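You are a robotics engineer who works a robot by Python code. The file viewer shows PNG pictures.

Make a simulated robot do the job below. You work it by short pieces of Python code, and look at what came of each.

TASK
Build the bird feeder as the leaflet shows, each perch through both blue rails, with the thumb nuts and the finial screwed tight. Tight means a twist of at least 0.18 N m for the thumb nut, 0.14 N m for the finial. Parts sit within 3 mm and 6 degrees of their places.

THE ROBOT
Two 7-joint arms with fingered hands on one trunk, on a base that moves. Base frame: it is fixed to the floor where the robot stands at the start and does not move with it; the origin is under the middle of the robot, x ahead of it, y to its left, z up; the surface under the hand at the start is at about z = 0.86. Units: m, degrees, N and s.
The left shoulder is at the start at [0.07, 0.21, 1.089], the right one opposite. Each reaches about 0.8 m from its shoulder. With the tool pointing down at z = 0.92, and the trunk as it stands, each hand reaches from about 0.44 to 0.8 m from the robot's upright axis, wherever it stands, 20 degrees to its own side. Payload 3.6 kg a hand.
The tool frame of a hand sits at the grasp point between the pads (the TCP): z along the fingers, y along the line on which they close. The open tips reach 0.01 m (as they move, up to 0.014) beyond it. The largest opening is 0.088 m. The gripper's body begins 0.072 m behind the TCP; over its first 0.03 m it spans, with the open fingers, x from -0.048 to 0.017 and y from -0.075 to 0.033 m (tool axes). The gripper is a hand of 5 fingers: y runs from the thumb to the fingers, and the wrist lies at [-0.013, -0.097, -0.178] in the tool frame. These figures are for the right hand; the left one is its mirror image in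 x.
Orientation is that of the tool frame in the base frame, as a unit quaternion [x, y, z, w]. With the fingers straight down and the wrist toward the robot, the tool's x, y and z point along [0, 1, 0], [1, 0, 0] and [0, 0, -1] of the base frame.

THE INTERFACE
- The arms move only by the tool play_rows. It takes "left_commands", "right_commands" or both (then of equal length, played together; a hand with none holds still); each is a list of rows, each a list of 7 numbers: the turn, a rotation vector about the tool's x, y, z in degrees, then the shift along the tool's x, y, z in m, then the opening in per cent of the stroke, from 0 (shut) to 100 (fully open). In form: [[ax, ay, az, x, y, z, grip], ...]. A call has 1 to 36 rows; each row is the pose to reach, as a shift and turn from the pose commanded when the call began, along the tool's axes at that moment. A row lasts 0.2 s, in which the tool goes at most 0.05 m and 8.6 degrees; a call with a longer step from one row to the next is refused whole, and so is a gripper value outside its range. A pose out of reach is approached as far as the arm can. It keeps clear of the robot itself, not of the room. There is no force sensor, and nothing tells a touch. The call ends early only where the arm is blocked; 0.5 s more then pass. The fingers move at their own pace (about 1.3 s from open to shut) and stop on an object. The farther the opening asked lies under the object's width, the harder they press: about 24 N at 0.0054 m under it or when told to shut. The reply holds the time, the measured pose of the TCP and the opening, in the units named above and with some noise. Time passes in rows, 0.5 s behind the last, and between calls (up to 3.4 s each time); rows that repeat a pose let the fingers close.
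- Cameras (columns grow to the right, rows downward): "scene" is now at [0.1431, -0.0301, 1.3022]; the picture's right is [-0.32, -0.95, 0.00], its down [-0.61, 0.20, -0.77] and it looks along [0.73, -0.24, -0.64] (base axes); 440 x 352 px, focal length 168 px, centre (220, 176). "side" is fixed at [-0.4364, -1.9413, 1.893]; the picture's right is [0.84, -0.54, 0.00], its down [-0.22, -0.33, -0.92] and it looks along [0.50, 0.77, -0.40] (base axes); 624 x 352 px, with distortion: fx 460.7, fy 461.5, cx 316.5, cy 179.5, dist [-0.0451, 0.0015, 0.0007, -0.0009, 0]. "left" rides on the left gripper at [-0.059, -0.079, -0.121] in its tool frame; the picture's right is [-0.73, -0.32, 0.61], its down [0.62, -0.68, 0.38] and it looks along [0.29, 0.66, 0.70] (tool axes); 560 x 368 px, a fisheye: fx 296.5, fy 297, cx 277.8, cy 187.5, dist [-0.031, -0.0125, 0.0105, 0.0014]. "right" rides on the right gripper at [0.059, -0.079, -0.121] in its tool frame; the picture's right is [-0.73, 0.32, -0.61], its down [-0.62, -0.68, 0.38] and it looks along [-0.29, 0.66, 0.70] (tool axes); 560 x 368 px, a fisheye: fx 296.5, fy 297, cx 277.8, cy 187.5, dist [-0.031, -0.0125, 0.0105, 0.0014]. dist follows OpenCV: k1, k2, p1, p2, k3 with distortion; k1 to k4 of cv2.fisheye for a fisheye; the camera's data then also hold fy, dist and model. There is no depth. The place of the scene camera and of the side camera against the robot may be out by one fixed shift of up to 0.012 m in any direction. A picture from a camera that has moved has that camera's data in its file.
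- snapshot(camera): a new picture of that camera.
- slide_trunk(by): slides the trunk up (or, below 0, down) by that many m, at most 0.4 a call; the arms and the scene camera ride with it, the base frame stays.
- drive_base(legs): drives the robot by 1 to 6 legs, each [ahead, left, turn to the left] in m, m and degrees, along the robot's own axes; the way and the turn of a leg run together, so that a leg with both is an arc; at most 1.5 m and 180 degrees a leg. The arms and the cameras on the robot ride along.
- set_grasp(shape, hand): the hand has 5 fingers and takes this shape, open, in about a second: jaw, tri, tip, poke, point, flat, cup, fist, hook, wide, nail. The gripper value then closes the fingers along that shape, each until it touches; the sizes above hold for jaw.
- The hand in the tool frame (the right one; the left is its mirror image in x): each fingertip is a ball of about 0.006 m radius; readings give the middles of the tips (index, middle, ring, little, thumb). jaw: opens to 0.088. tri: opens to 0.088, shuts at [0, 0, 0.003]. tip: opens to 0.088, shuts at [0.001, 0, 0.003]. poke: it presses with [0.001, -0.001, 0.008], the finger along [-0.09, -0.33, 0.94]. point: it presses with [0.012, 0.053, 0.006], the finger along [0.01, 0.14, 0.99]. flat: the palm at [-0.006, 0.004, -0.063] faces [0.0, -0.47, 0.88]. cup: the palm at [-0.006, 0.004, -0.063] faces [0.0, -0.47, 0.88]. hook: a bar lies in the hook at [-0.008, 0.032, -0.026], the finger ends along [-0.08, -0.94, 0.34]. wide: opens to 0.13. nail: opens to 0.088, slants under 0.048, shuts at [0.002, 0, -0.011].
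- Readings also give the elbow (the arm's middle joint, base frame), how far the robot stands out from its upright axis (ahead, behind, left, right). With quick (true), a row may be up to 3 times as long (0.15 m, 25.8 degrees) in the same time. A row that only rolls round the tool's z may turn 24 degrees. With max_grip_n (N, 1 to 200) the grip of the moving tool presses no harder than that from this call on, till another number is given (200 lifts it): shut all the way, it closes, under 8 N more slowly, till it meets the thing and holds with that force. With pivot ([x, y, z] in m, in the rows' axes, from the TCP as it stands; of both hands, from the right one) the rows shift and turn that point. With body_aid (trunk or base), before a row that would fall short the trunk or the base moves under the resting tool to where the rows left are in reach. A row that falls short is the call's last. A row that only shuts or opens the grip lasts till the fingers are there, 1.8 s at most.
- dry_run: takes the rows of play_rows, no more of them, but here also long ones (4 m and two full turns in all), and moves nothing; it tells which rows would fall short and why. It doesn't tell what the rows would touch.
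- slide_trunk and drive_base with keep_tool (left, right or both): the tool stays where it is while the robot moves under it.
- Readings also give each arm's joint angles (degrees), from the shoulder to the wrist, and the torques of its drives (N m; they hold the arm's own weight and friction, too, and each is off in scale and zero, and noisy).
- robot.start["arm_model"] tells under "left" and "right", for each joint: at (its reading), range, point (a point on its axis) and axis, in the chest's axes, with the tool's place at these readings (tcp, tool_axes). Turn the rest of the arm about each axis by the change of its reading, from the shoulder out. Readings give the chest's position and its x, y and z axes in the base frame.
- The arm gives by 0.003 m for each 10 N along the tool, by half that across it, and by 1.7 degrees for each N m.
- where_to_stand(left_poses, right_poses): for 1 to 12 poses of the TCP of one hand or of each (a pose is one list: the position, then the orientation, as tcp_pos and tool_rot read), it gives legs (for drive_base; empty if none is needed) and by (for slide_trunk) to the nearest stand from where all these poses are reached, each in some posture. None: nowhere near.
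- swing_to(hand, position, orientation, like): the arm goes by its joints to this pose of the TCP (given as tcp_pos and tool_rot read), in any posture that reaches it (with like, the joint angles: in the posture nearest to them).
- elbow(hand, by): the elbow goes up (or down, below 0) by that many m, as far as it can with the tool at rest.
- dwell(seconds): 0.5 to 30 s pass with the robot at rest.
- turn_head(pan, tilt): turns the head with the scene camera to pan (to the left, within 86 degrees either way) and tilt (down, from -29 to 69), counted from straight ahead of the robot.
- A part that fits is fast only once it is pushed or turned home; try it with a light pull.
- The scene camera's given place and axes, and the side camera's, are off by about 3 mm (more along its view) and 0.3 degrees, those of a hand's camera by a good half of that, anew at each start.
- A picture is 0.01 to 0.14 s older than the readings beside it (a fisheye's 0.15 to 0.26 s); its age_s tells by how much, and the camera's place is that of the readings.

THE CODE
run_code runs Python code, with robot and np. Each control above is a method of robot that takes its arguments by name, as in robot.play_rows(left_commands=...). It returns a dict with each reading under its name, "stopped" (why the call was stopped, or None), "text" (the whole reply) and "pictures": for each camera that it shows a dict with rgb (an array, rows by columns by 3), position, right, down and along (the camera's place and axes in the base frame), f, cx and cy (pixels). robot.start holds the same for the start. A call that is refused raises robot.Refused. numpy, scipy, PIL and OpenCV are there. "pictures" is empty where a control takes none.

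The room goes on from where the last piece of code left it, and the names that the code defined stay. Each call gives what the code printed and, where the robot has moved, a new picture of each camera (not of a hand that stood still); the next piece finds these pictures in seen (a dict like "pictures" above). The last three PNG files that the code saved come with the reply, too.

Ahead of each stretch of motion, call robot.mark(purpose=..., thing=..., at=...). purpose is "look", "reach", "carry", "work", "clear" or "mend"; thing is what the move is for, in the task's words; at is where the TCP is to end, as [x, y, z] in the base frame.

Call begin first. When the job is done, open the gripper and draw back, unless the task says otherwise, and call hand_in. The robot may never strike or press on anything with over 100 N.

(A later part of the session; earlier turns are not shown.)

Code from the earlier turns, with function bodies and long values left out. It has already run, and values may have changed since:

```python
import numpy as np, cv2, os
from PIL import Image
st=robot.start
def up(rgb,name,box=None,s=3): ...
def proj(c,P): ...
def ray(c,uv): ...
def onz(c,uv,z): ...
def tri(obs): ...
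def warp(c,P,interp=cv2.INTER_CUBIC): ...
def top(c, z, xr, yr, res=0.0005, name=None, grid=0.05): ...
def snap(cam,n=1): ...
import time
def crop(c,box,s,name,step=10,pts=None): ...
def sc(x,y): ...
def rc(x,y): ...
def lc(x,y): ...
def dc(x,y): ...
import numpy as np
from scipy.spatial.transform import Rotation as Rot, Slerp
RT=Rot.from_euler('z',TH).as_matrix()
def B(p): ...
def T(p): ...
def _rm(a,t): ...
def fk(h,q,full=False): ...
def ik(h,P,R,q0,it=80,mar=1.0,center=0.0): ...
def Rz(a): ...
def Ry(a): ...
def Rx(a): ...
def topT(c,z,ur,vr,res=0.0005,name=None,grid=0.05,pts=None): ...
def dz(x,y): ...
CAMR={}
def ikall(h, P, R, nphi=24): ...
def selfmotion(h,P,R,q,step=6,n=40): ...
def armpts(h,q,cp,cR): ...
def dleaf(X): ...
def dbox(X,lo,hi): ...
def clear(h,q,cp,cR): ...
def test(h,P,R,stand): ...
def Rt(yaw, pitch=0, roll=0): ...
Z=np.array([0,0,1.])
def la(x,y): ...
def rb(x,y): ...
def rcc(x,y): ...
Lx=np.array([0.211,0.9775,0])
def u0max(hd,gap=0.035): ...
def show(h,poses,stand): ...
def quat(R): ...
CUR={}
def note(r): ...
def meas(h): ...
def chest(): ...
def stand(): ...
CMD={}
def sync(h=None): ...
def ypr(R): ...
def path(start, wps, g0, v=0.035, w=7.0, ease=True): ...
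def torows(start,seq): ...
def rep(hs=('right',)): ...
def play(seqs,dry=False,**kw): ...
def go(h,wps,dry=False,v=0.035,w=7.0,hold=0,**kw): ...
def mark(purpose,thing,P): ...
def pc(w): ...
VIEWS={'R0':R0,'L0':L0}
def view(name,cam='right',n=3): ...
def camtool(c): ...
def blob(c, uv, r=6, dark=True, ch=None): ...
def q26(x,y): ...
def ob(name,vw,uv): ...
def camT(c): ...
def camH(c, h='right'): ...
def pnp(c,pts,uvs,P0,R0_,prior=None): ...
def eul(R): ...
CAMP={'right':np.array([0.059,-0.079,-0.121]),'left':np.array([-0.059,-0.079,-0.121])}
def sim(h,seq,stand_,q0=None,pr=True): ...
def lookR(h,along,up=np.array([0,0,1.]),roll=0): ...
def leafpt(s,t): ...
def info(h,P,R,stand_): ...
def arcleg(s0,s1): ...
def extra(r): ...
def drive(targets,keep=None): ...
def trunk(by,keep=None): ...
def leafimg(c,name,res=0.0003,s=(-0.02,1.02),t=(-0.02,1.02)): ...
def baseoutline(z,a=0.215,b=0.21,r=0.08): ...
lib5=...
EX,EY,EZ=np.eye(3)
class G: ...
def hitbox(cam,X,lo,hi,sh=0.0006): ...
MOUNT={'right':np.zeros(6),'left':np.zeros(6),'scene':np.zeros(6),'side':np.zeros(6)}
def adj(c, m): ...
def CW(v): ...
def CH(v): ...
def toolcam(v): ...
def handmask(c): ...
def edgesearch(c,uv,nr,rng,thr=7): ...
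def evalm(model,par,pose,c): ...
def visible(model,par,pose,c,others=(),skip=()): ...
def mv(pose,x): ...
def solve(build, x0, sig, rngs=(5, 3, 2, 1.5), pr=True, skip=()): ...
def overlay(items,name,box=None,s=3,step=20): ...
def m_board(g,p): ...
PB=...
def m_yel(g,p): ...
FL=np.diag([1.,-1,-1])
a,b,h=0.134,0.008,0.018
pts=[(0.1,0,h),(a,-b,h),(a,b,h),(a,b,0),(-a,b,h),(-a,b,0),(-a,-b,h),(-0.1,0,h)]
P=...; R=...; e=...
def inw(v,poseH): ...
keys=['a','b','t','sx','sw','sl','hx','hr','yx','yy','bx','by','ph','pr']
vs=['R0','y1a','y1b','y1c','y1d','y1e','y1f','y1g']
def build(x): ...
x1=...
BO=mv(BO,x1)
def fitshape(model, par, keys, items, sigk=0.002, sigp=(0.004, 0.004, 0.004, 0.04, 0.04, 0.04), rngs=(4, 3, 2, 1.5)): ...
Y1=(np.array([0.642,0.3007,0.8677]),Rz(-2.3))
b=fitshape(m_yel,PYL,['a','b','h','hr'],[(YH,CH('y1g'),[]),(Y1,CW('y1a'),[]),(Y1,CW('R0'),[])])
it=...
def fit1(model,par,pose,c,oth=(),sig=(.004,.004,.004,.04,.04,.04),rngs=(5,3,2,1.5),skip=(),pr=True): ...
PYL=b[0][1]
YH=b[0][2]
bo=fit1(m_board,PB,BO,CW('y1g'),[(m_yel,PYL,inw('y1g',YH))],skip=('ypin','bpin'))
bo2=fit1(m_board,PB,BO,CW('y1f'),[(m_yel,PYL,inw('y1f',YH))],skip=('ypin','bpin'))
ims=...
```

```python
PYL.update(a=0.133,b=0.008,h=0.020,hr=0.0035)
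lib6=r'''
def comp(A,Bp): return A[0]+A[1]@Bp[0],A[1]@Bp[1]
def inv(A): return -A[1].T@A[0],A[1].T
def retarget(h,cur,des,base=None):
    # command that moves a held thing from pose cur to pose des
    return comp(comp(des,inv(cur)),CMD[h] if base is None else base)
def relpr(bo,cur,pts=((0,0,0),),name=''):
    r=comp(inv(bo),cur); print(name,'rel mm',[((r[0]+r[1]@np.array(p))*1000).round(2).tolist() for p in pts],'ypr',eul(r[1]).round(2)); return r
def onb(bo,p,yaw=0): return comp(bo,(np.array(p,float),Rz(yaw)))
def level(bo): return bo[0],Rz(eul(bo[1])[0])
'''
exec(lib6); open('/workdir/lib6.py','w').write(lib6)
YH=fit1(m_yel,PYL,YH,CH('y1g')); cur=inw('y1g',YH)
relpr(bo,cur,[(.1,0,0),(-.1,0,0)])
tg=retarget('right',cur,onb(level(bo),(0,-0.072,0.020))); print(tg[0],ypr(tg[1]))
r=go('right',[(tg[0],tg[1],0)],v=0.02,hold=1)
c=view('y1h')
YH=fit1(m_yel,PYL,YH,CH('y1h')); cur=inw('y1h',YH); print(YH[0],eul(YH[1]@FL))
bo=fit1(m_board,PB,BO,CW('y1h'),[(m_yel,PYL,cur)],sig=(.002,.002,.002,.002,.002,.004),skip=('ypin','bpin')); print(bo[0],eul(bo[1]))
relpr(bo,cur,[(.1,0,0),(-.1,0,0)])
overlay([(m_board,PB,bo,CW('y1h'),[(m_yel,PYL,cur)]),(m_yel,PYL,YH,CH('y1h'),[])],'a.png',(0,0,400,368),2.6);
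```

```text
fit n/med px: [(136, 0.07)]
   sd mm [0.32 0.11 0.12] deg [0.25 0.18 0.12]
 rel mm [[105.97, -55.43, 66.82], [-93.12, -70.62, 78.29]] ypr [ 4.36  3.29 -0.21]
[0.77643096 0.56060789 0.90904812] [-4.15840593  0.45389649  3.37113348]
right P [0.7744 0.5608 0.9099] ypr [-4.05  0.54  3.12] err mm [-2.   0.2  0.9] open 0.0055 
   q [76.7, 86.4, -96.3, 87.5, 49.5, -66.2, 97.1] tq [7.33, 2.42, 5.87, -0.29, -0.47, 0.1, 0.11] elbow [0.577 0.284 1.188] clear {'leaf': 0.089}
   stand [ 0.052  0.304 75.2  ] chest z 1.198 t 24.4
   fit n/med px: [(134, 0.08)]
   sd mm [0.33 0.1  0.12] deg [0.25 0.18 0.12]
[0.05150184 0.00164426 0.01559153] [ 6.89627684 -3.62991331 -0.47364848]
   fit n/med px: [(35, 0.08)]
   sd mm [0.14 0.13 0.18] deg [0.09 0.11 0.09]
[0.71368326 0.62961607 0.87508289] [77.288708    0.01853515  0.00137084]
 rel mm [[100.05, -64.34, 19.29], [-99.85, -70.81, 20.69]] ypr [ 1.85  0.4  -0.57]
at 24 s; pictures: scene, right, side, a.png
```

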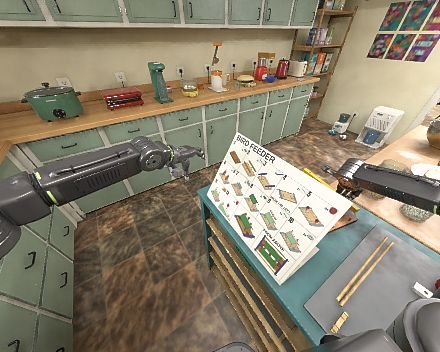

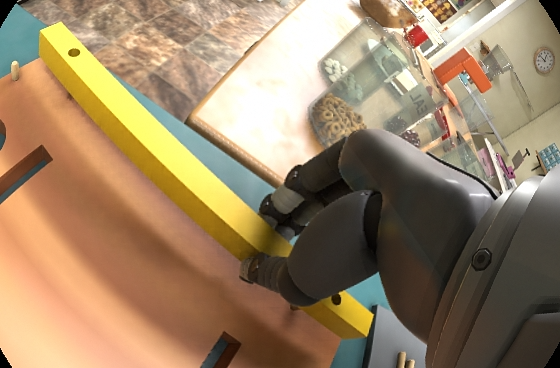

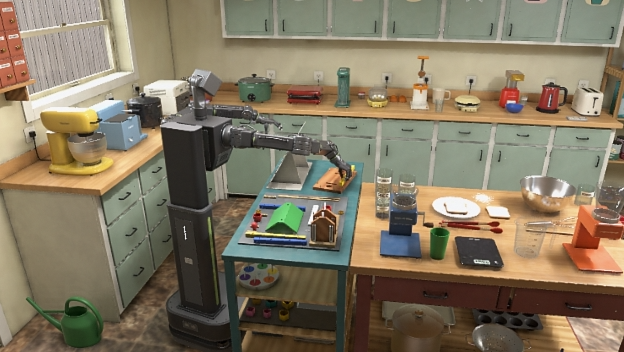

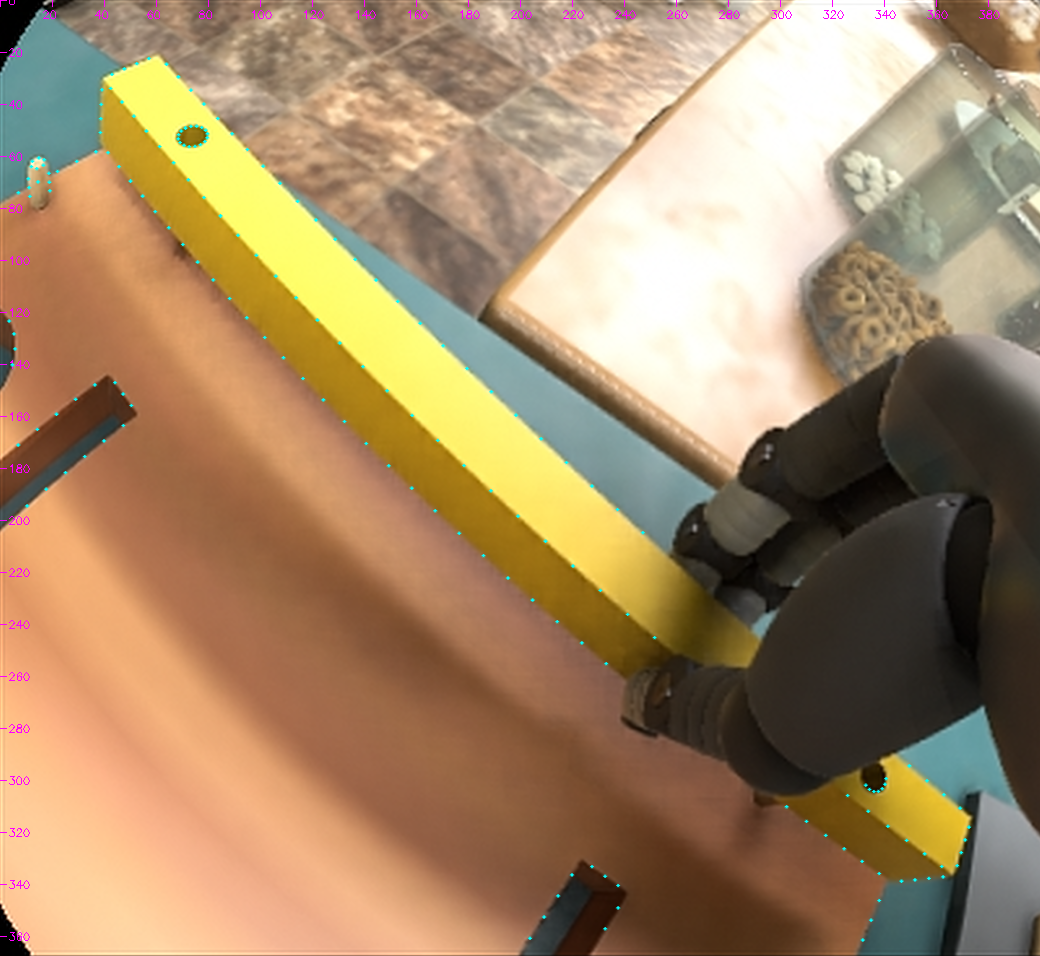

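```python
N=[0]
def look(model,par,H,bo0,built=(),n=2,skip=('ypin','bpin'),h='right',sigH=(.004,.004,.004,.04,.04,.04),rngs=(5,3,2,1.5),pts=((0,0,0),),sigB=(.002,.002,.002,.002,.002,.004),hskip=()):
    N[0]+=1; v='v%d'%N[0]; view(v,h,n)
    H2=fit1(model,par,H,CH(v),sig=sigH,rngs=rngs,pr=False,skip=hskip); cur=inw(v,H2); c=CW(v)
    def build(x):
        bo=mv(bo0,x); objs=[(m_board,PB,bo)]+[(m,p,comp(bo,po)) for m,p,po in built]
        return [(m,p,po,c,[o for j,o in enumerate(objs) if j!=i]+[(model,par,cur)]) for i,(m,p,po) in enumerate(objs)]
    x,sd=solve(build,np.zeros(6),sigB,rngs,True,skip); bo=mv(bo0,x)
    print(v,'inhand',(H2[0]*1000).round(1),eul(H2[1]@FL).round(2),'board',bo[0].round(4),eul(bo[1]).round(2),'sd',(sd[:3]*1000).round(2))
    rel=relpr(bo,cur,pts)
    global LAST; LAST=build(x)+[(model,par,H2,CH(v),[])]
    return H2,cur,bo,rel
HP=[(.1,0,0),(-.1,0,0)]
YH,cur,bo,rel=look(m_yel,PYL,YH,BO,pts=HP)
tg=retarget('right',cur,onb(bo,(0,-0.072,0.0165)))
r=go('right',[(tg[0],tg[1],0)],v=0.02,hold=1)
YH,cur,bo,rel=look(m_yel,PYL,YH,BO,pts=HP)
```

```text
fit n/med px: [(35, 0.08)]
v1 inhand [51.5  1.6 15.6] [ 6.89 -3.62 -0.52] board [0.7137 0.6296 0.8751] [77.28  0.02  0.  ] sd [0.14 0.13 0.18]
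 rel mm [[100.03, -64.32, 19.34], [-99.86, -70.83, 20.7]] ypr [ 1.87  0.39 -0.61]
right P [0.7756 0.5596 0.9058] ypr [-6.09 -0.31  3.94] err mm [-3.5  0.   0.7] open 0.0055 
   q [76.3, 86.0, -96.4, 86.2, 50.5, -65.7, 98.5] tq [6.74, 2.52, 5.76, -0.34, -0.4, 0.05, 0.14] elbow [0.578 0.283 1.183] clear {'leaf': 0.09}
   stand [ 0.052  0.304 75.2  ] chest z 1.198 t 25.1
   fit n/med px: [(29, 0.19)]
v2 inhand [52.   2.5 13.6] [ 8.89 -4.49 -2.1 ] board [0.7147 0.6286 0.8754] [77.15  0.03  0.03] sd [0.3  0.14 0.2 ]
 rel mm [[99.98, -75.99, 18.81], [-99.89, -68.9, 20.38]] ypr [-2.03  0.45 -1.13]
at 25 s; pictures: scene, right, side
```

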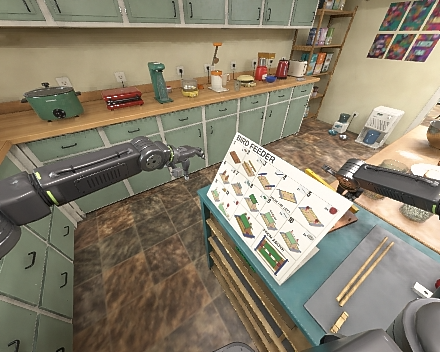

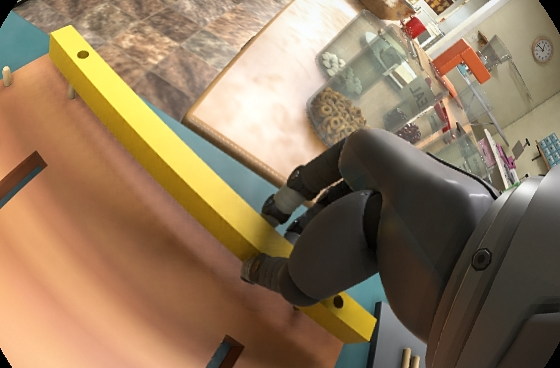

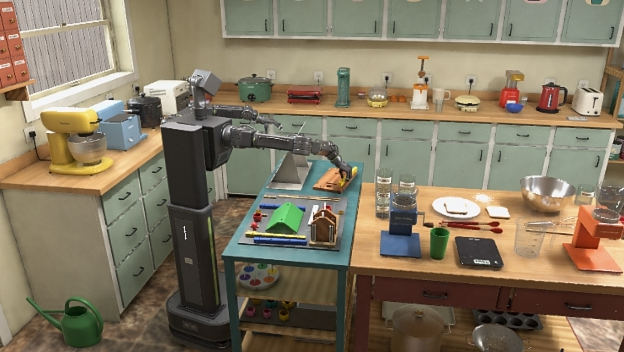

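```python
for v in ['y1d','y1e','y1f','y1g','y1h','v1','v2']:
    c=VIEWS[v]; print(v,(c['tips']*1000).round(1).tolist(), ((toolcam(v)[0]-c['tcp'][0])*1000).round(1))
YH,cur,bo,rel=look(m_yel,PYL,YH,BO,pts=HP)
print(toolcam('v2')[0],toolcam('v3')[0],CMD['right'][0],ypr(toolcam('v3')[1]),ypr(CMD['right'][1]))
Image.fromarray(np.hstack([crop(VIEWS[v],(220,140,360,320),3.5,None,0) for v in ['y1g','v1','v3']])).save('a.png')
```

```text
y1d [[5.4, 8.8, 3.2], [-8.3, 6.3, 2.9], [-23.5, 4.3, -0.8], [-36.6, 3.0, -10.4], [2.4, -14.8, 2.0]] [1.4 1.3 0.1]
y1e [[4.6, 7.6, 2.9], [-10.5, 5.6, 2.7], [-23.3, 4.4, 0.8], [-35.7, 4.1, -10.6], [-0.7, -15.2, 1.9]] [ 1.4  0.7 -0.6]
y1f [[4.6, 7.6, 2.9], [-10.5, 5.6, 2.7], [-23.3, 4.4, 0.8], [-36.3, 2.6, -11.6], [-0.7, -15.2, 1.9]] [ 1.1 -0.2 -1.4]
y1g [[4.6, 7.6, 2.9], [-10.5, 5.6, 2.7], [-23.3, 4.4, 0.8], [-36.3, 2.6, -11.6], [-0.7, -15.2, 1.9]] [-0.3  0.5 -0.2]
y1h [[5.6, 8.1, 3.1], [-7.8, 6.9, 4.4], [-23.3, 4.4, 0.8], [-35.1, 2.9, -9.9], [-0.4, -15.9, 2.4]] [-0.1  2.  -2.1]
v1 [[5.6, 8.1, 3.1], [-7.8, 6.9, 4.4], [-23.3, 4.4, 0.8], [-35.1, 2.9, -9.9], [-0.4, -15.9, 2.4]] [-0.1  2.  -2.1]
v2 [[5.6, 8.1, 3.1], [-11.1, 5.4, 2.9], [-23.0, 3.9, -1.1], [-35.4, 2.4, -10.9], [-0.4, -15.9, 2.4]] [ 1.7  0.6 -0.9]
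   fit n/med px: [(29, 0.21)]
v3 inhand [52.4  2.7 13.9] [ 9.09 -4.84 -2.06] board [0.7147 0.6286 0.8754] [77.14  0.03  0.03] sd [0.3  0.14 0.2 ]
 rel mm [[100.42, -76.43, 17.98], [-99.41, -68.69, 20.8]] ypr [-2.22  0.81 -1.07]
[0.77733854 0.56021409 0.90486074] [0.77733854 0.56021409 0.90486074] [0.77907956 0.55955947 0.90508261] [-6.02336383 -0.37284192  4.12185936] [-6.02740236 -0.10330837  3.8300216 ]
at 25 s; pictures: a.png
```

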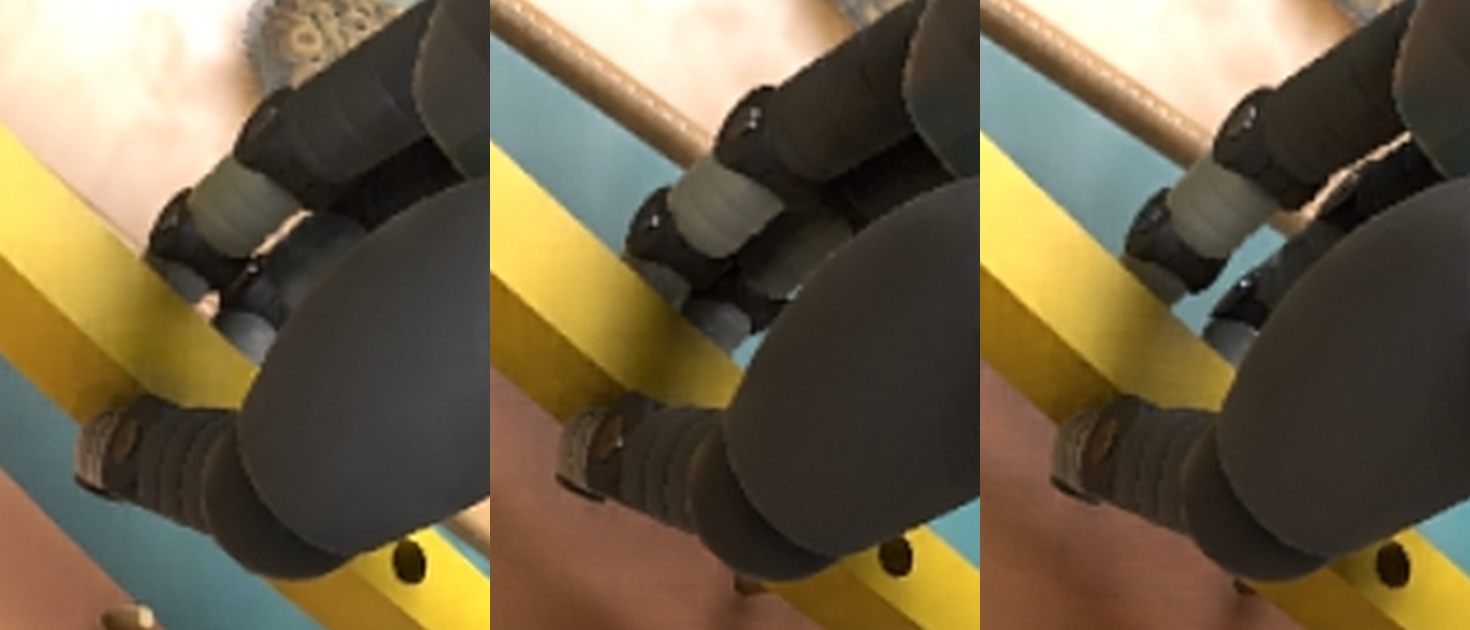

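```python
tg=retarget('right',cur,onb(bo,(0,-0.072,0.0175)))
r=go('right',[(tg[0],tg[1],0)],v=0.02,hold=2,max_grip_n=14)
print(CUR['right_fingertips'])
YH,cur,bo,rel=look(m_yel,PYL,YH,BO,pts=HP)
```

```text
right P [0.7792 0.5589 0.9037] ypr [-4.06 -0.93  4.97] err mm [-1.4  0.1  1.4] open 0.0061 
   q [75.9, 86.8, -96.4, 85.8, 51.4, -62.7, 96.4] tq [7.09, 3.51, 5.35, -0.66, -0.49, 0.04, 0.14] elbow [0.577 0.283 1.187] clear {'leaf': 0.095}
   stand [ 0.052  0.304 75.2  ] chest z 1.198 t 26.1
[[0.0037, 0.0095, 0.0024], [-0.0088, 0.0071, 0.0047], [-0.024, 0.005, -0.0001], [-0.0351, 0.0031, -0.0111], [-0.0004, -0.0158, 0.0032]]
   fit n/med px: [(28, 0.06)]
v4 inhand [49.7  5.3 16.8] [10.2  -4.86 -0.3 ] board [0.7143 0.627  0.8766] [77.3   0.01  0.  ] sd [0.16 0.13 0.19]
 rel mm [[98.8, -78.83, 14.14], [-101.14, -74.03, 14.72]] ypr [-1.37  0.17  1.55]
at 26 s; pictures: scene, side
```

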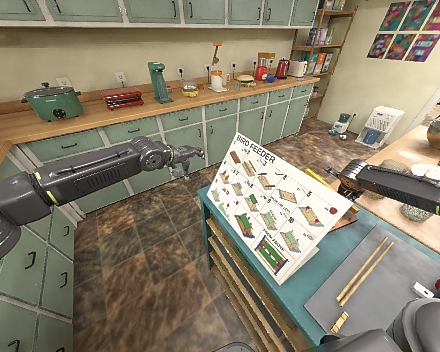

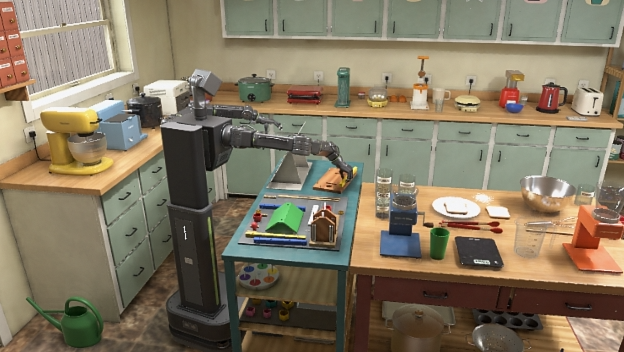

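```python
tg=retarget('right',cur,onb(bo,(0,-0.072,0.0165)))
r=go('right',[(tg[0],tg[1],0)],v=0.02,hold=2)
print(CUR['right_fingertips'])
YH,cur,bo,rel=look(m_yel,PYL,YH,BO,pts=HP)
```

```text
right P [0.7751 0.5611 0.9056] ypr [-2.5   0.13  4.68] err mm [-2.4  0.3  1.3] open 0.0067 
   q [75.8, 87.1, -96.3, 87.3, 49.7, -62.7, 96.6] tq [6.89, 3.09, 5.11, -0.61, -0.38, 0.19, 0.11] elbow [0.577 0.281 1.185] clear {'leaf': 0.092}
   stand [ 0.052  0.304 75.2  ] chest z 1.198 t 26.8
[[0.0037, 0.0095, 0.0024], [-0.0088, 0.0071, 0.0047], [-0.024, 0.005, -0.0001], [-0.0351, 0.0031, -0.0111], [-0.0004, -0.0158, 0.0032]]
   fit n/med px: [(38, 0.07)]
v5 inhand [49.9  4.9 17.3] [ 9.85 -5.25 -0.86] board [0.7148 0.628  0.8758] [77.44  0.04 -0.01] sd [0.14 0.13 0.18]
 rel mm [[100.47, -71.28, 14.52], [-99.52, -72.51, 16.31]] ypr [ 0.35  0.51 -0.07]
at 27 s; pictures: scene, right, side
```

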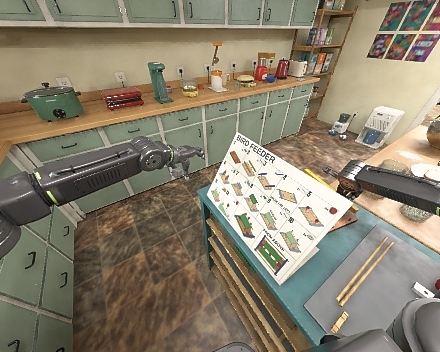

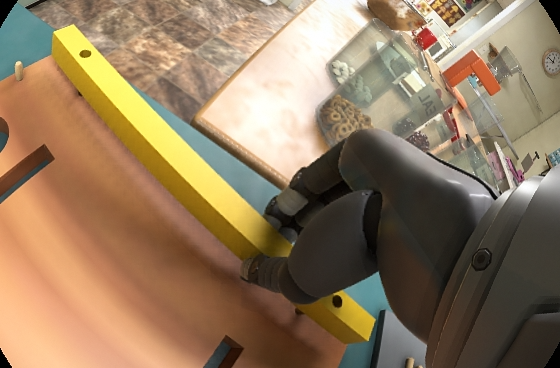

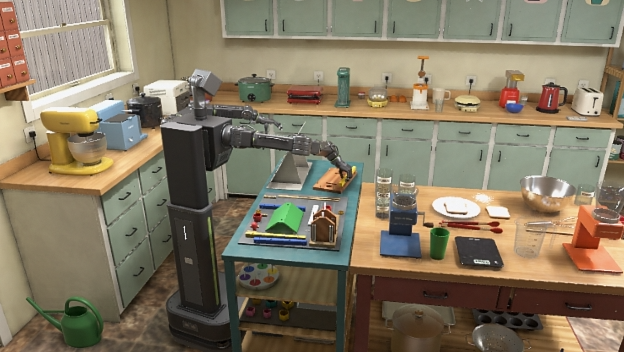

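```python
P,R=CMD['right']
r=go('right',[(P-0.0004*Lx-0.009*Z,R,0)],v=0.003,hold=1)
print(CUR['right_fingertips'])
YH,cur,bo,rel=look(m_yel,PYL,YH,BO,pts=HP,rngs=(8,5,3,2,1.5))
overlay(LAST,'a.png',(0,0,400,368),2.2);
```

```text
right P [0.7756 0.5599 0.8957] ypr [-2.63  0.59  4.61] err mm [-1.8 -0.5  0.4] open 0.0067 
   q [74.7, 86.7, -96.9, 87.0, 48.7, -61.7, 98.3] tq [6.78, 2.67, 5.43, -0.5, -0.36, 0.05, 0.14] elbow [0.576 0.282 1.185] clear {'leaf': 0.091, 'table': 0.113}
   stand [ 0.052  0.304 75.2  ] chest z 1.198 t 28.3
[[0.0037, 0.0095, 0.0024], [-0.0088, 0.0071, 0.0047], [-0.024, 0.005, -0.0001], [-0.0351, 0.0031, -0.0111], [-0.0004, -0.0158, 0.0032]]
   fit n/med px: [(34, 0.11)]
v6 inhand [49.8  5.  17.3] [ 9.95 -5.22 -0.83] board [0.7139 0.6278 0.8745] [77.2   0.07  0.01] sd [0.14 0.13 0.18]
 rel mm [[100.29, -71.43, 6.93], [-99.7, -72.63, 8.5]] ypr [ 0.35  0.45 -0.5 ]
at 28 s; pictures: scene, right, side, a.png
```

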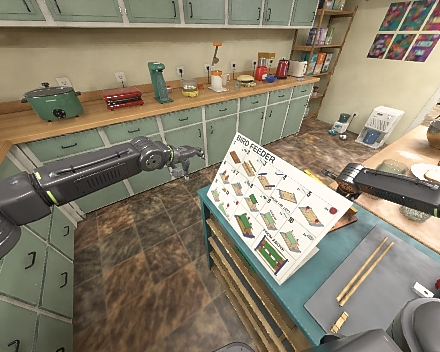

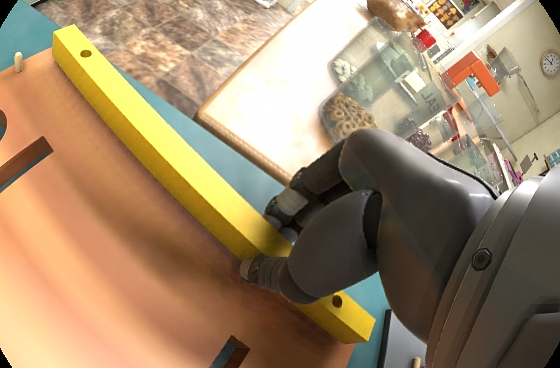

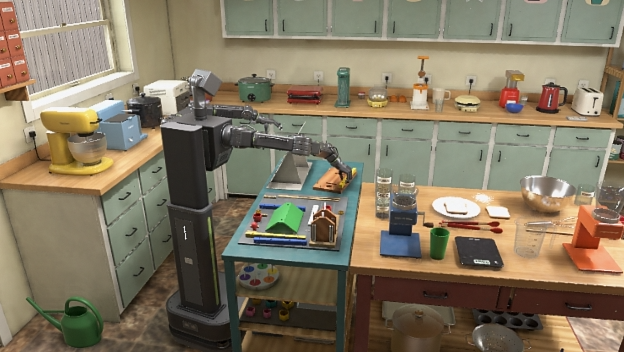

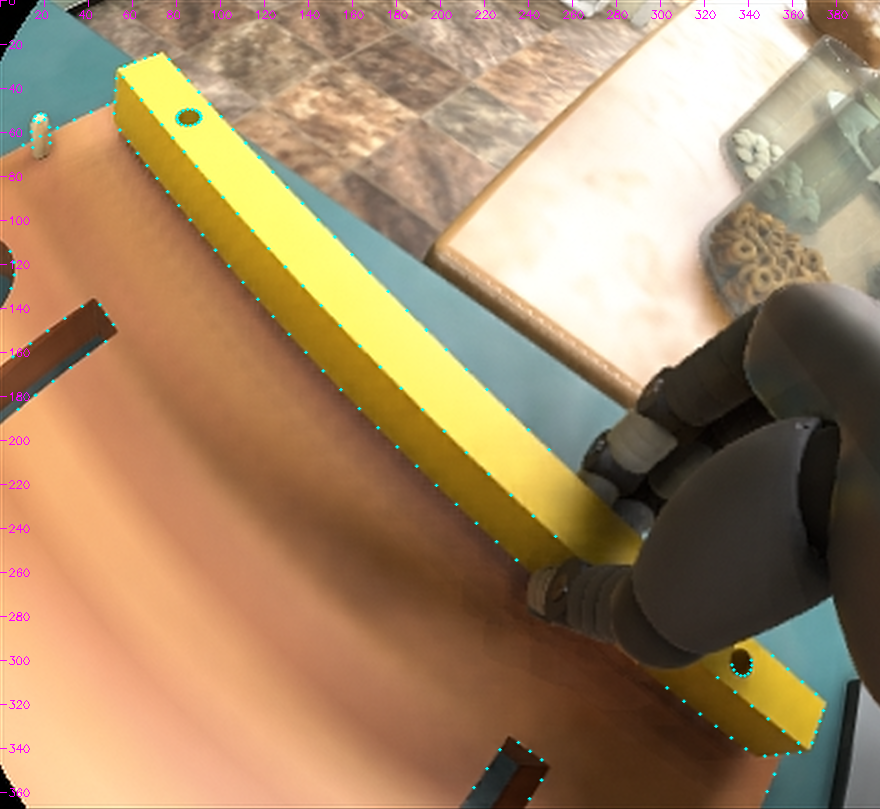

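```python
P,R=CMD['right']
r=go('right',[(P-0.010*Z,R,0)],v=0.004,hold=1)
print(CUR['right_fingertips'])
YH,cur,bo,rel=look(m_yel,PYL,YH,BO,pts=HP,rngs=(8,5,3,2,1.5))
overlay(LAST,'a.png',(0,0,400,368),2.2);
```

```text
right P [0.7759 0.5613 0.8887] ypr [-2.63  0.63  4.71] err mm [-1.5  0.9  3.4] open 0.0076 
   q [73.8, 85.9, -97.3, 86.2, 48.3, -60.6, 99.3] tq [4.82, 1.52, 3.79, 0.22, 0.3, 0.3, 0.05] elbow [0.578 0.284 1.181] clear {'leaf': 0.09, 'table': 0.106}
   stand [ 0.052  0.304 75.2  ] chest z 1.1981 t 29.7
[[0.0037, 0.0095, 0.0024], [-0.0088, 0.0071, 0.0047], [-0.024, 0.005, -0.0001], [-0.0351, 0.0031, -0.0111], [0.0002, -0.0153, 0.0017]]
   fit n/med px: [(34, 0.07)]
v7 inhand [49.9  5.3 16.4] [10.14 -4.75 -0.52] board [0.714  0.628  0.8761] [77.33 -0.04 -0.  ] sd [0.13 0.13 0.16]
 rel mm [[100.35, -71.23, 0.31], [-99.64, -71.65, -0.18]] ypr [ 0.12 -0.14 -0.27]
at 30 s; pictures: scene, right, side, a.png
```

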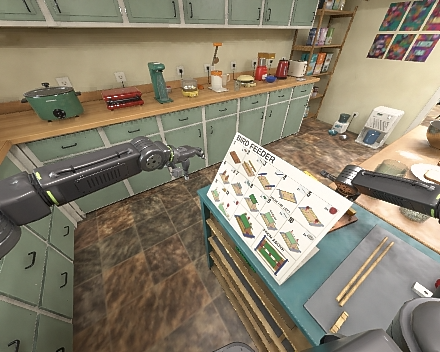

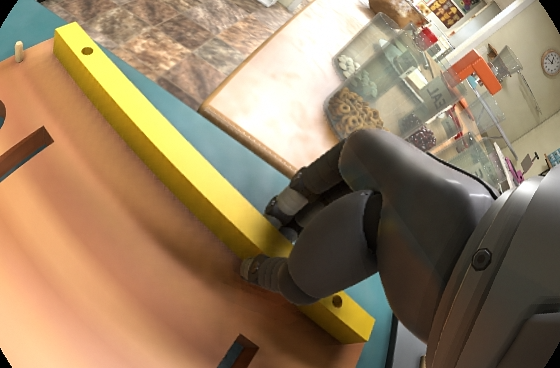

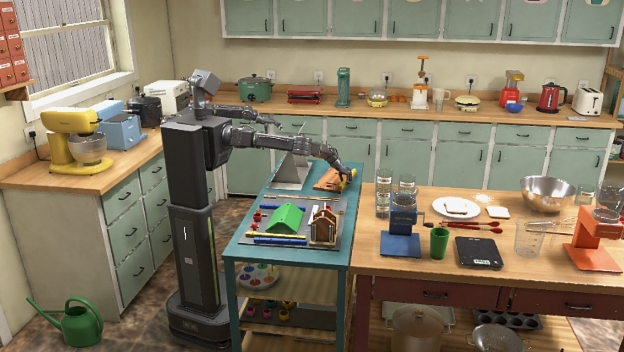

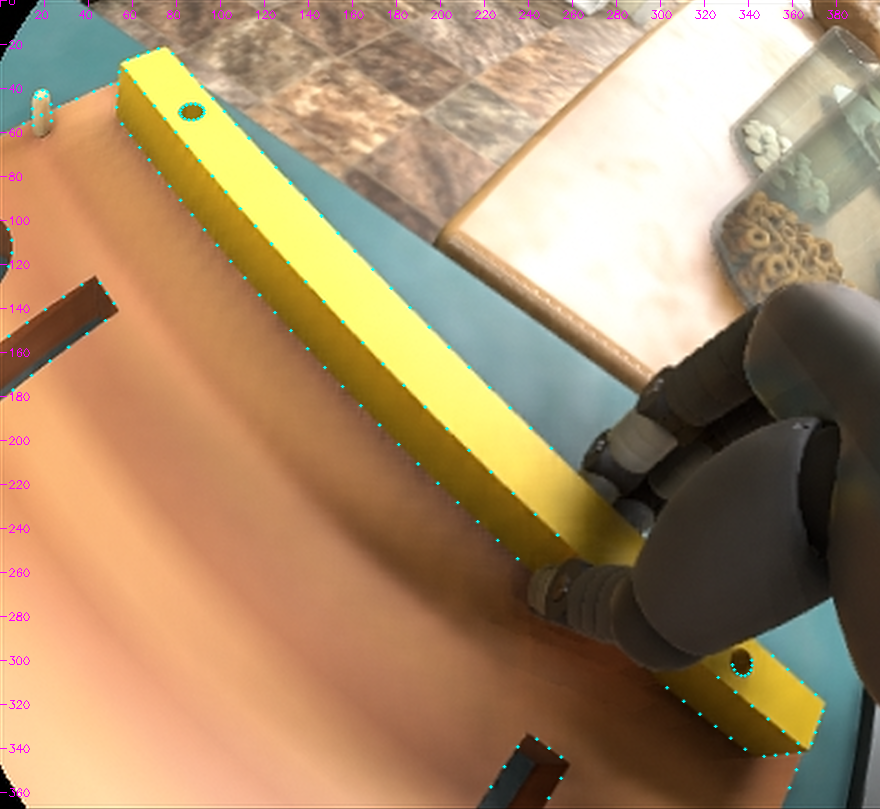

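```python
P,R=CMD['right']
mark('work','yellow rail',P)
r=go('right',[(P-0.002*Z,R,0),(None,None,0),(P+0.0055*Z,R,0)],v=0.004,hold=1)
YH,cur,bo,rel=look(m_yel,PYL,YH,BO,pts=HP,sigB=(.002,.002,.004,.03,.03,.004))
```

```text
right P [0.7766 0.5599 0.891 ] ypr [-2.63  0.59  4.61] err mm [-0.8 -0.4  0.2] open 0.007 
   q [73.9, 86.3, -96.9, 86.5, 48.5, -61.0, 98.8] tq [7.2, 3.02, 5.39, -0.8, -0.44, 0.03, 0.14] elbow [0.58  0.281 1.182] clear {'leaf': 0.091, 'table': 0.108}
   stand [ 0.052  0.305 75.2  ] chest z 1.198 t 31.1
   fit n/med px: [(31, 0.07)]
v8 inhand [49.6  4.9 17.2] [ 9.9  -5.3  -0.03] board [0.7133 0.6287 0.8757] [77.3  -0.06  0.23] sd [0.14 0.16 0.26]
 rel mm [[99.13, -71.18, 0.81], [-100.86, -72.59, 2.68]] ypr [0.4  0.54 0.21]
at 31 s; pictures: scene, side
```

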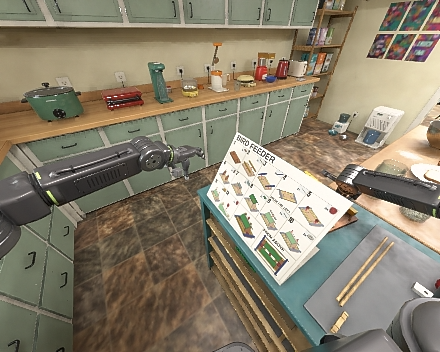

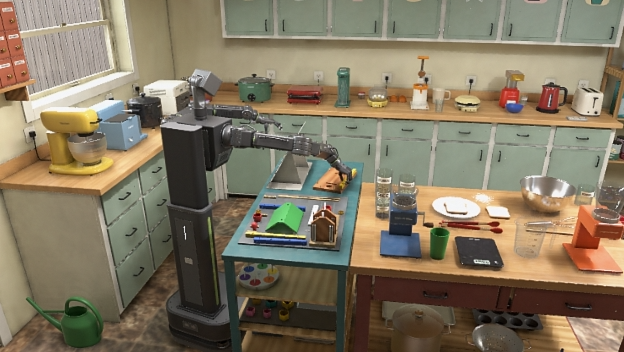

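```python
P,R=CMD['right']
r=go('right',[(P-0.0115*Z,R,0)],v=0.004,hold=2,max_grip_n=20)
print(CUR['right_fingertips'])
YH,cur,bo,rel=look(m_yel,PYL,YH,BO,pts=HP,rngs=(8,5,3,2,1.5))
dz=-(YH[0][2]-0.0172)
r=go('right',[(P-(dz-0.0005)*Z,R,0)],v=0.005,hold=1)
YH,cur,bo,rel=look(m_yel,PYL,YH,BO,pts=HP,sigB=(.002,.002,.004,.03,.03,.004))
```

```text
right P [0.7762 0.5598 0.8872] ypr [-2.53  0.62  4.97] err mm [-1.2 -0.6  7.9] open 0.0069 
   q [73.1, 85.5, -97.0, 85.2, 48.6, -59.8, 99.0] tq [1.16, 1.09, -0.22, 0.9, 1.17, 0.03, -0.02] elbow [0.579 0.288 1.182] clear {'leaf': 0.089, 'table': 0.106}
   stand [ 0.052  0.304 75.2  ] chest z 1.1996 t 32.7
[[0.0037, 0.0095, 0.0024], [-0.0088, 0.0071, 0.0047], [-0.0229, 0.0053, -0.0002], [-0.0354, 0.0034, -0.0106], [0.0003, -0.0146, 0.0016]]
   fit n/med px: [(31, 0.07)]
v9 inhand [49.5  5.2 15.5] [ 9.89 -4.84 -0.46] board [0.7142 0.6279 0.8751] [77.3   0.01  0.01] sd [0.14 0.13 0.17]
 rel mm [[99.57, -71.18, 0.39], [-100.42, -72.47, -0.19]] ypr [ 0.37 -0.17 -0.18]
right P [0.775  0.561  0.8889] ypr [-2.41  0.43  4.8 ] err mm [-2.4  0.7 -0.8] open 0.006 
   q [73.3, 86.3, -96.5, 86.7, 48.3, -60.9, 99.0] tq [7.7, 3.57, 5.58, -0.21, -0.37, -0.06, 0.22] elbow [0.582 0.284 1.18 ] clear {'leaf': 0.091, 'table': 0.108}
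   stand [ 0.052  0.305 75.2  ] chest z 1.199 t 34.1
   fit n/med px: [(33, 0.06)]
v10 inhand [49.7  6.1 16.4] [10.68 -4.8  -0.19] board [0.7139 0.6265 0.8772] [77.31 -0.09  0.01] sd [0.13 0.16 0.25]
 rel mm [[100.49, -72.65, 0.39], [-99.51, -71.69, 0.54]] ypr [-0.27  0.04  0.17]
at 34 s; pictures: scene, side
```

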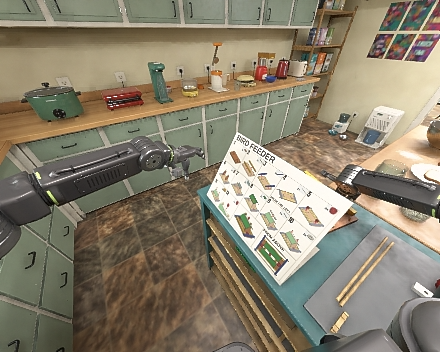

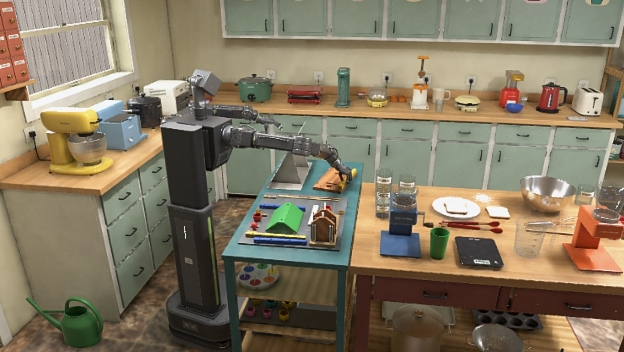

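```python
P,R=CMD['right']
r=go('right',[(P+0.003*Z,R,0)],v=0.005,hold=1)
YH,cur,bo,rel=look(m_yel,PYL,YH,BO,pts=HP,sigB=(.002,.002,.004,.03,.03,.004))
```

```text
right P [0.7759 0.561  0.8927] ypr [-2.41  0.49  4.65] err mm [-1.5  0.7  0. ] open 0.006 
   q [73.5, 86.4, -96.2, 86.8, 48.4, -61.3, 98.6] tq [7.9, 3.42, 5.76, -0.44, -0.26, 0.03, 0.19] elbow [0.578 0.283 1.182] clear {'leaf': 0.091, 'table': 0.111}
   stand [ 0.052  0.304 75.2  ] chest z 1.1991 t 34.7
   fit n/med px: [(34, 0.06)]
v11 inhand [49.6  6.1 17.1] [10.7  -5.42 -0.31] board [0.7133 0.6283 0.8776] [77.24 -0.11 -0.1 ] sd [0.13 0.16 0.26]
 rel mm [[100.09, -72.55, 0.92], [-99.9, -71.73, 3.08]] ypr [-0.23  0.62  0.03]
at 35 s; pictures: scene, side
```

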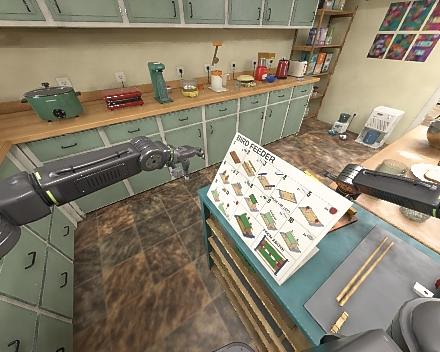

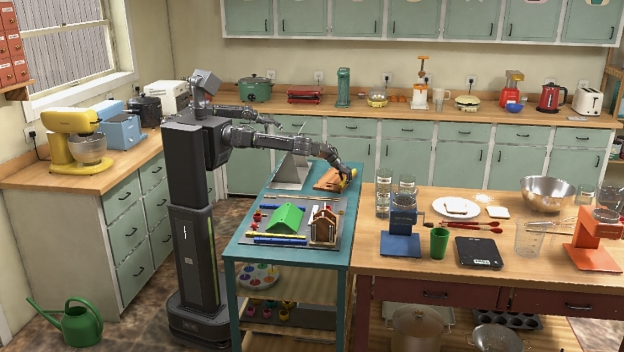

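```python
BO=(np.array([0.7139,0.6279,0.8757]),Rz(77.3)); C=BO[0]*[1,1,0]; Lx=BO[1][:,0]; Sx=-BO[1][:,1]
for S_ in [(0.052,0.304,75,1.2),(0.052,0.36,75,1.2),(0.085,0.30,90,1.2),(0.052,0.36,75,1.28)]:
    print(S_)
    for k,(P,R) in dict(yN=(C-0.072*Sx+0.89*Z,Rt(167)),yN2=(C-0.072*Sx-0.03*Lx+0.89*Z,Rt(167)),yNh=(C-0.072*Sx+0.96*Z,Rt(167)),bL=(C+0.142*Lx+0.89*Z,Rt(77)),bL2=(C+0.142*Lx-0.02*Sx+0.89*Z,Rt(77)),bR=(C-0.142*Lx+0.89*Z,Rt(77))).items(): print('   ',k,info('right',P,R,S_))
for S_ in [(0.052,-0.15,75,1.2),(0.052,-0.3,75,1.2),(0.035,-0.05,60,1.2),(0.035,-0.15,60,1.2),(0.03,0.05,45,1.2),(0.03,-0.05,45,1.2)]:
    print(S_)
    for k,(P,R) in dict(Y2=((0.52,-0.055,0.88),Rt(90)),Y2h=((0.52,-0.055,0.98),Rt(90)),B1=((0.495,0.228,0.88),Rt(90)),gab=((0.72,-0.06,0.97),Rt(90))).items(): print('   ',k,info('right',P,R,S_))
```

```text
(0.052, 0.304, 75, 1.2)
    yN --
    yN2 e0.56 c[6..6] m3 c6 q[97, 62, -139, 53, 157, -78, -124]
    yNh --
    bL e0.60 c[-4..-2] m20 c-3 q[75, 47, -95, 22, 125, -44, -41]
    bL2 e0.59 c[-4..1] m35 c-0 q[77, 53, -99, 37, 119, -39, -30]
    bR e0.43 c[6..11] m40 c11 q[50, 107, -88, 100, 119, -18, -30]
(0.052, 0.36, 75, 1.2)
    yN e0.55 c[3..4] m3 c4 q[99, 67, -139, 57, 153, -78, -125]
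    yN2 e0.54 c[6..6] m4 c6 q[102, 74, -137, 65, 146, -77, -121]
    yNh --
    bL e0.57 c[-4..2] m44 c1 q[76, 65, -97, 50, 117, -37, -30]
    bL2 e0.55 c[-3..3] m47 c1 q[77, 67, -99, 57, 111, -34, -22]
    bR e0.42 c[7..11] m33 c11 q[59, 114, -99, 102, 131, -19, -47]
(0.085, 0.3, 90, 1.2)
    yN e0.54 c[5..5] m5 c5 q[109, 87, -140, 65, 142, -76, -116]
    yN2 e0.52 c[7..7] m11 c7 q[-10, 98, -30, 72, 152, -70, -122]
    yNh e0.52 c[8..9] m4 c8 q[-17, 105, -21, 70, 156, -77, -119]
    bL e0.55 c[1..3] m48 c3 q[72, 82, -98, 58, 116, -32, -22]
    bL2 e0.54 c[1..4] m50 c3 q[66, 83, -90, 64, 106, -31, -13]
    bR e0.40 c[11..11] m19 c11 q[61, 128, -109, 107, 139, -12, -52]
(0.052, 0.36, 75, 1.28)
    yN e0.58 c[5..6] m5 c6 q[77, 60, -127, 43, 159, -76, -133]
    yN2 e0.56 c[6..8] m9 c8 q[79, 67, -125, 54, 153, -72, -131]
    yNh e0.56 c[10..11] m4 c11 q[99, 65, -142, 56, 156, -77, -127]
    bL e0.59 c[-5..4] m30 c2 q[61, 54, -87, 32, 128, -35, -46]
    bL2 e0.58 c[-5..5] m41 c3 q[63, 58, -91, 43, 122, -30, -36]
    bR e0.45 c[11..11] m21 c11 q[78, 106, -125, 93, 143, -13, -64]
(0.052, -0.15, 75, 1.2)
    Y2 e0.30 c[10..10] m12 c10 q[79, 132, -119, 132, 86, -22, -25]
    Y2h e0.26 c[12..12] m5 c12 q[75, 142, -96, 139, 104, -37, -29]
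    B1 e0.39 c[9..10] m33 c10 q[81, 77, -107, 111, 55, -34, 37]
    gab e0.46 c[5..5] m28 c5 q[72, 119, -93, 90, 134, -49, -64]
(0.052, -0.3, 75, 1.2)
    Y2 e0.33 c[10..10] m19 c10 q[98, 105, -127, 125, 60, -32, 17]
    Y2h e0.30 c[12..12] m12 c12 q[8, 125, -44, 132, 76, -8, 29]
    B1 e0.50 c[5..10] m45 c10 q[80, 51, -102, 78, 74, -34, 21]
    gab e0.48 c[5..5] m38 c5 q[46, 101, -65, 84, 126, -43, -46]
(0.035, -0.05, 60, 1.2)
    Y2 e0.32 c[10..10] m17 c10 q[89, 128, -120, 127, 99, -35, -46]
    Y2h e0.29 c[12..12] m11 c12 q[100, 136, -103, 133, 102, -60, -38]
    B1 e0.37 c[6..10] m29 c10 q[80, 72, -106, 115, 58, -34, 28]
    gab e0.49 c[5..5] m25 c5 q[65, 106, -84, 82, 136, -56, -72]
(0.035, -0.15, 60, 1.2)
    Y2 e0.32 c[10..10] m17 c10 q[11, 108, -58, 127, 68, -6, 10]
    Y2h e0.29 c[12..12] m10 c12 q[132, 124, -126, 134, 84, -70, -15]
    B1 e0.44 c[3..10] m43 c10 q[81, 54, -104, 97, 66, -35, 25]
    gab e0.49 c[5..5] m31 c5 q[29, 97, -47, 83, 131, -50, -59]
(0.03, 0.05, 45, 1.2)
    Y2 e0.35 c[10..10] m25 c10 q[92, 118, -120, 119, 110, -42, -61]
    Y2h e0.33 c[12..12] m18 c12 q[92, 123, -100, 126, 113, -59, -52]
    B1 e0.36 c[3..10] m28 c10 q[80, 66, -106, 116, 65, -33, 14]
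    gab e0.52 c[5..5] m18 c5 q[-6, 96, -13, 71, 140, -63, -80]
(0.03, -0.05, 45, 1.2)
    Y2 e0.34 c[10..10] m21 c10 q[83, 100, -113, 123, 96, -31, -35]
    Y2h e0.31 c[12..12] m15 c12 q[131, 114, -130, 129, 94, -66, -27]
    B1 e0.42 c[3..10] m42 c10 q[81, 48, -104, 102, 68, -35, 18]
    gab e0.51 c[5..5] m23 c5 q[107, 81, -121, 75, 131, -58, -66]
at 35 s; pictures: none, as the robot has not moved
```

```python
PS=dict(yN=(C-0.072*Sx+0.89*Z,Rt(167)),yNr=(C-0.072*Sx+0.89*Z,Rt(167,0,-15)),yNr2=(C-0.072*Sx+0.89*Z,Rt(167,0,15)),bL=(C+0.142*Lx+0.89*Z,Rt(77)),cupL=(C+0.112*Lx+0.90*Z,Rt(60)),gL=(C+0.075*Lx+1.0*Z,Rt(77)),paneN=(C-0.035*Sx+1.05*Z,Rt(-13)),paneF=(C+0.035*Sx+1.05*Z,Rt(-13)))
print((Rt(167,0,-15)@np.array([-0.013,-0.097,-0.178])).round(3))
for S_ in [(0.052,0.304,75,1.2),(0.052,0.45,75,1.35),(0.085,0.40,90,1.33),(0.085,0.50,90,1.36),(0.035,0.55,60,1.33)]:
    print(S_)
    for k,(P,R) in PS.items(): print('   ',k,info('right',P,R,S_))
```

```text
[ 0.087 -0.054  0.175]
(0.052, 0.304, 75, 1.2)
    yN --
    yNr e0.55 c[7..8] m12 c8 q[90, 69, -122, 58, 151, -69, -130]
    yNr2 --
    bL e0.60 c[-4..-2] m20 c-3 q[75, 47, -95, 22, 125, -44, -41]
    cupL e0.56 c[-0..5] m45 c4 q[80, 63, -102, 56, 91, -35, 11]
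    gL e0.53 c[4..11] m35 c10 q[102, 73, -112, 66, 107, -46, -15]
    paneN --
    paneF --
(0.052, 0.45, 75, 1.35)
    yN e0.57 c[6..9] m9 c9 q[56, 67, -109, 45, 153, -72, -141]
    yNr e0.56 c[4..10] m17 c9 q[24, 74, -66, 56, 146, -64, -149]
    yNr2 --
    bL e0.58 c[-3..7] m38 c5 q[34, 60, -57, 40, 122, -31, -54]
    cupL e0.54 c[10..10] m20 c10 q[71, 70, -127, 63, -33, 3, 147]
    gL e0.50 c[13..13] m40 c13 q[66, 90, -101, 78, 124, -23, -37]
    paneN e0.38 c[8..8] m26 c8 q[-27, 120, -22, 112, 58, -55, 138]
    paneF e0.43 c[13..13] m23 c13 q[-11, 106, -30, 99, 58, -58, 117]
(0.085, 0.4, 90, 1.33)
    yN e0.54 c[6..10] m15 c10 q[-13, 82, -35, 62, 147, -66, -135]
    yNr e0.52 c[5..10] m17 c9 q[-49, 69, 16, 70, 134, -62, -140]
    yNr2 e0.57 c[9..10] m4 c10 q[55, 75, -118, 47, 159, -77, -131]
    bL e0.55 c[-0..10] m52 c6 q[-14, 69, -8, 58, 107, -27, -37]
    cupL e0.51 c[11..12] m59 c11 q[-7, 88, -47, 75, 44, -5, 69]
    gL e0.47 c[-1..13] m39 c13 q[66, 108, -106, 87, 125, -18, -33]
    paneN e0.35 c[8..8] m25 c8 q[-1, 122, -53, 119, 60, -54, 143]
    paneF e0.40 c[13..13] m29 c13 q[12, 118, -64, 107, 62, -51, 127]
(0.085, 0.5, 90, 1.36)
    yN e0.54 c[7..10] m12 c10 q[-53, 68, 11, 64, 131, -69, -138]
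    yNr e0.53 c[3..5] m1 c3 q[134, 136, -142, 69, 105, -80, -142]
    yNr2 e0.56 c[10..10] m10 c10 q[6, 81, -71, 55, 154, -71, -138]
    bL e0.54 c[11..11] m61 c11 q[-4, 85, -64, 64, 45, 20, 57]
    cupL e0.50 c[-5..10] m33 c-3 q[-33, 35, 45, 78, 59, -44, -20]
    gL e0.47 c[1..13] m24 c13 q[81, 120, -123, 90, 138, -19, -57]
    paneN e0.33 c[8..8] m19 c8 q[46, 123, -99, 125, 40, -60, 135]
    paneF e0.38 c[11..13] m26 c13 q[23, 121, -89, 111, 45, -40, 138]
(0.035, 0.55, 60, 1.33)
    yN e0.57 c[6..8] m7 c8 q[73, 58, -131, 47, 157, -74, -146]
    yNr e0.56 c[3..8] m13 c7 q[57, 69, -101, 56, 148, -68, -153]
    yNr2 --
    bL e0.58 c[-4..7] m42 c3 q[47, 56, -70, 44, 121, -35, -57]
    cupL e0.54 c[-5..9] m62 c6 q[50, 68, -84, 65, 97, -19, -10]
    gL e0.51 c[5..13] m47 c12 q[55, 82, -79, 77, 116, -34, -40]
    paneN e0.38 c[8..8] m25 c8 q[-31, 122, -12, 114, 57, -54, 130]
    paneF e0.43 c[12..13] m10 c13 q[114, 89, -134, 99, 48, -71, 97]
at 35 s; pictures: none, as the robot has not moved
```

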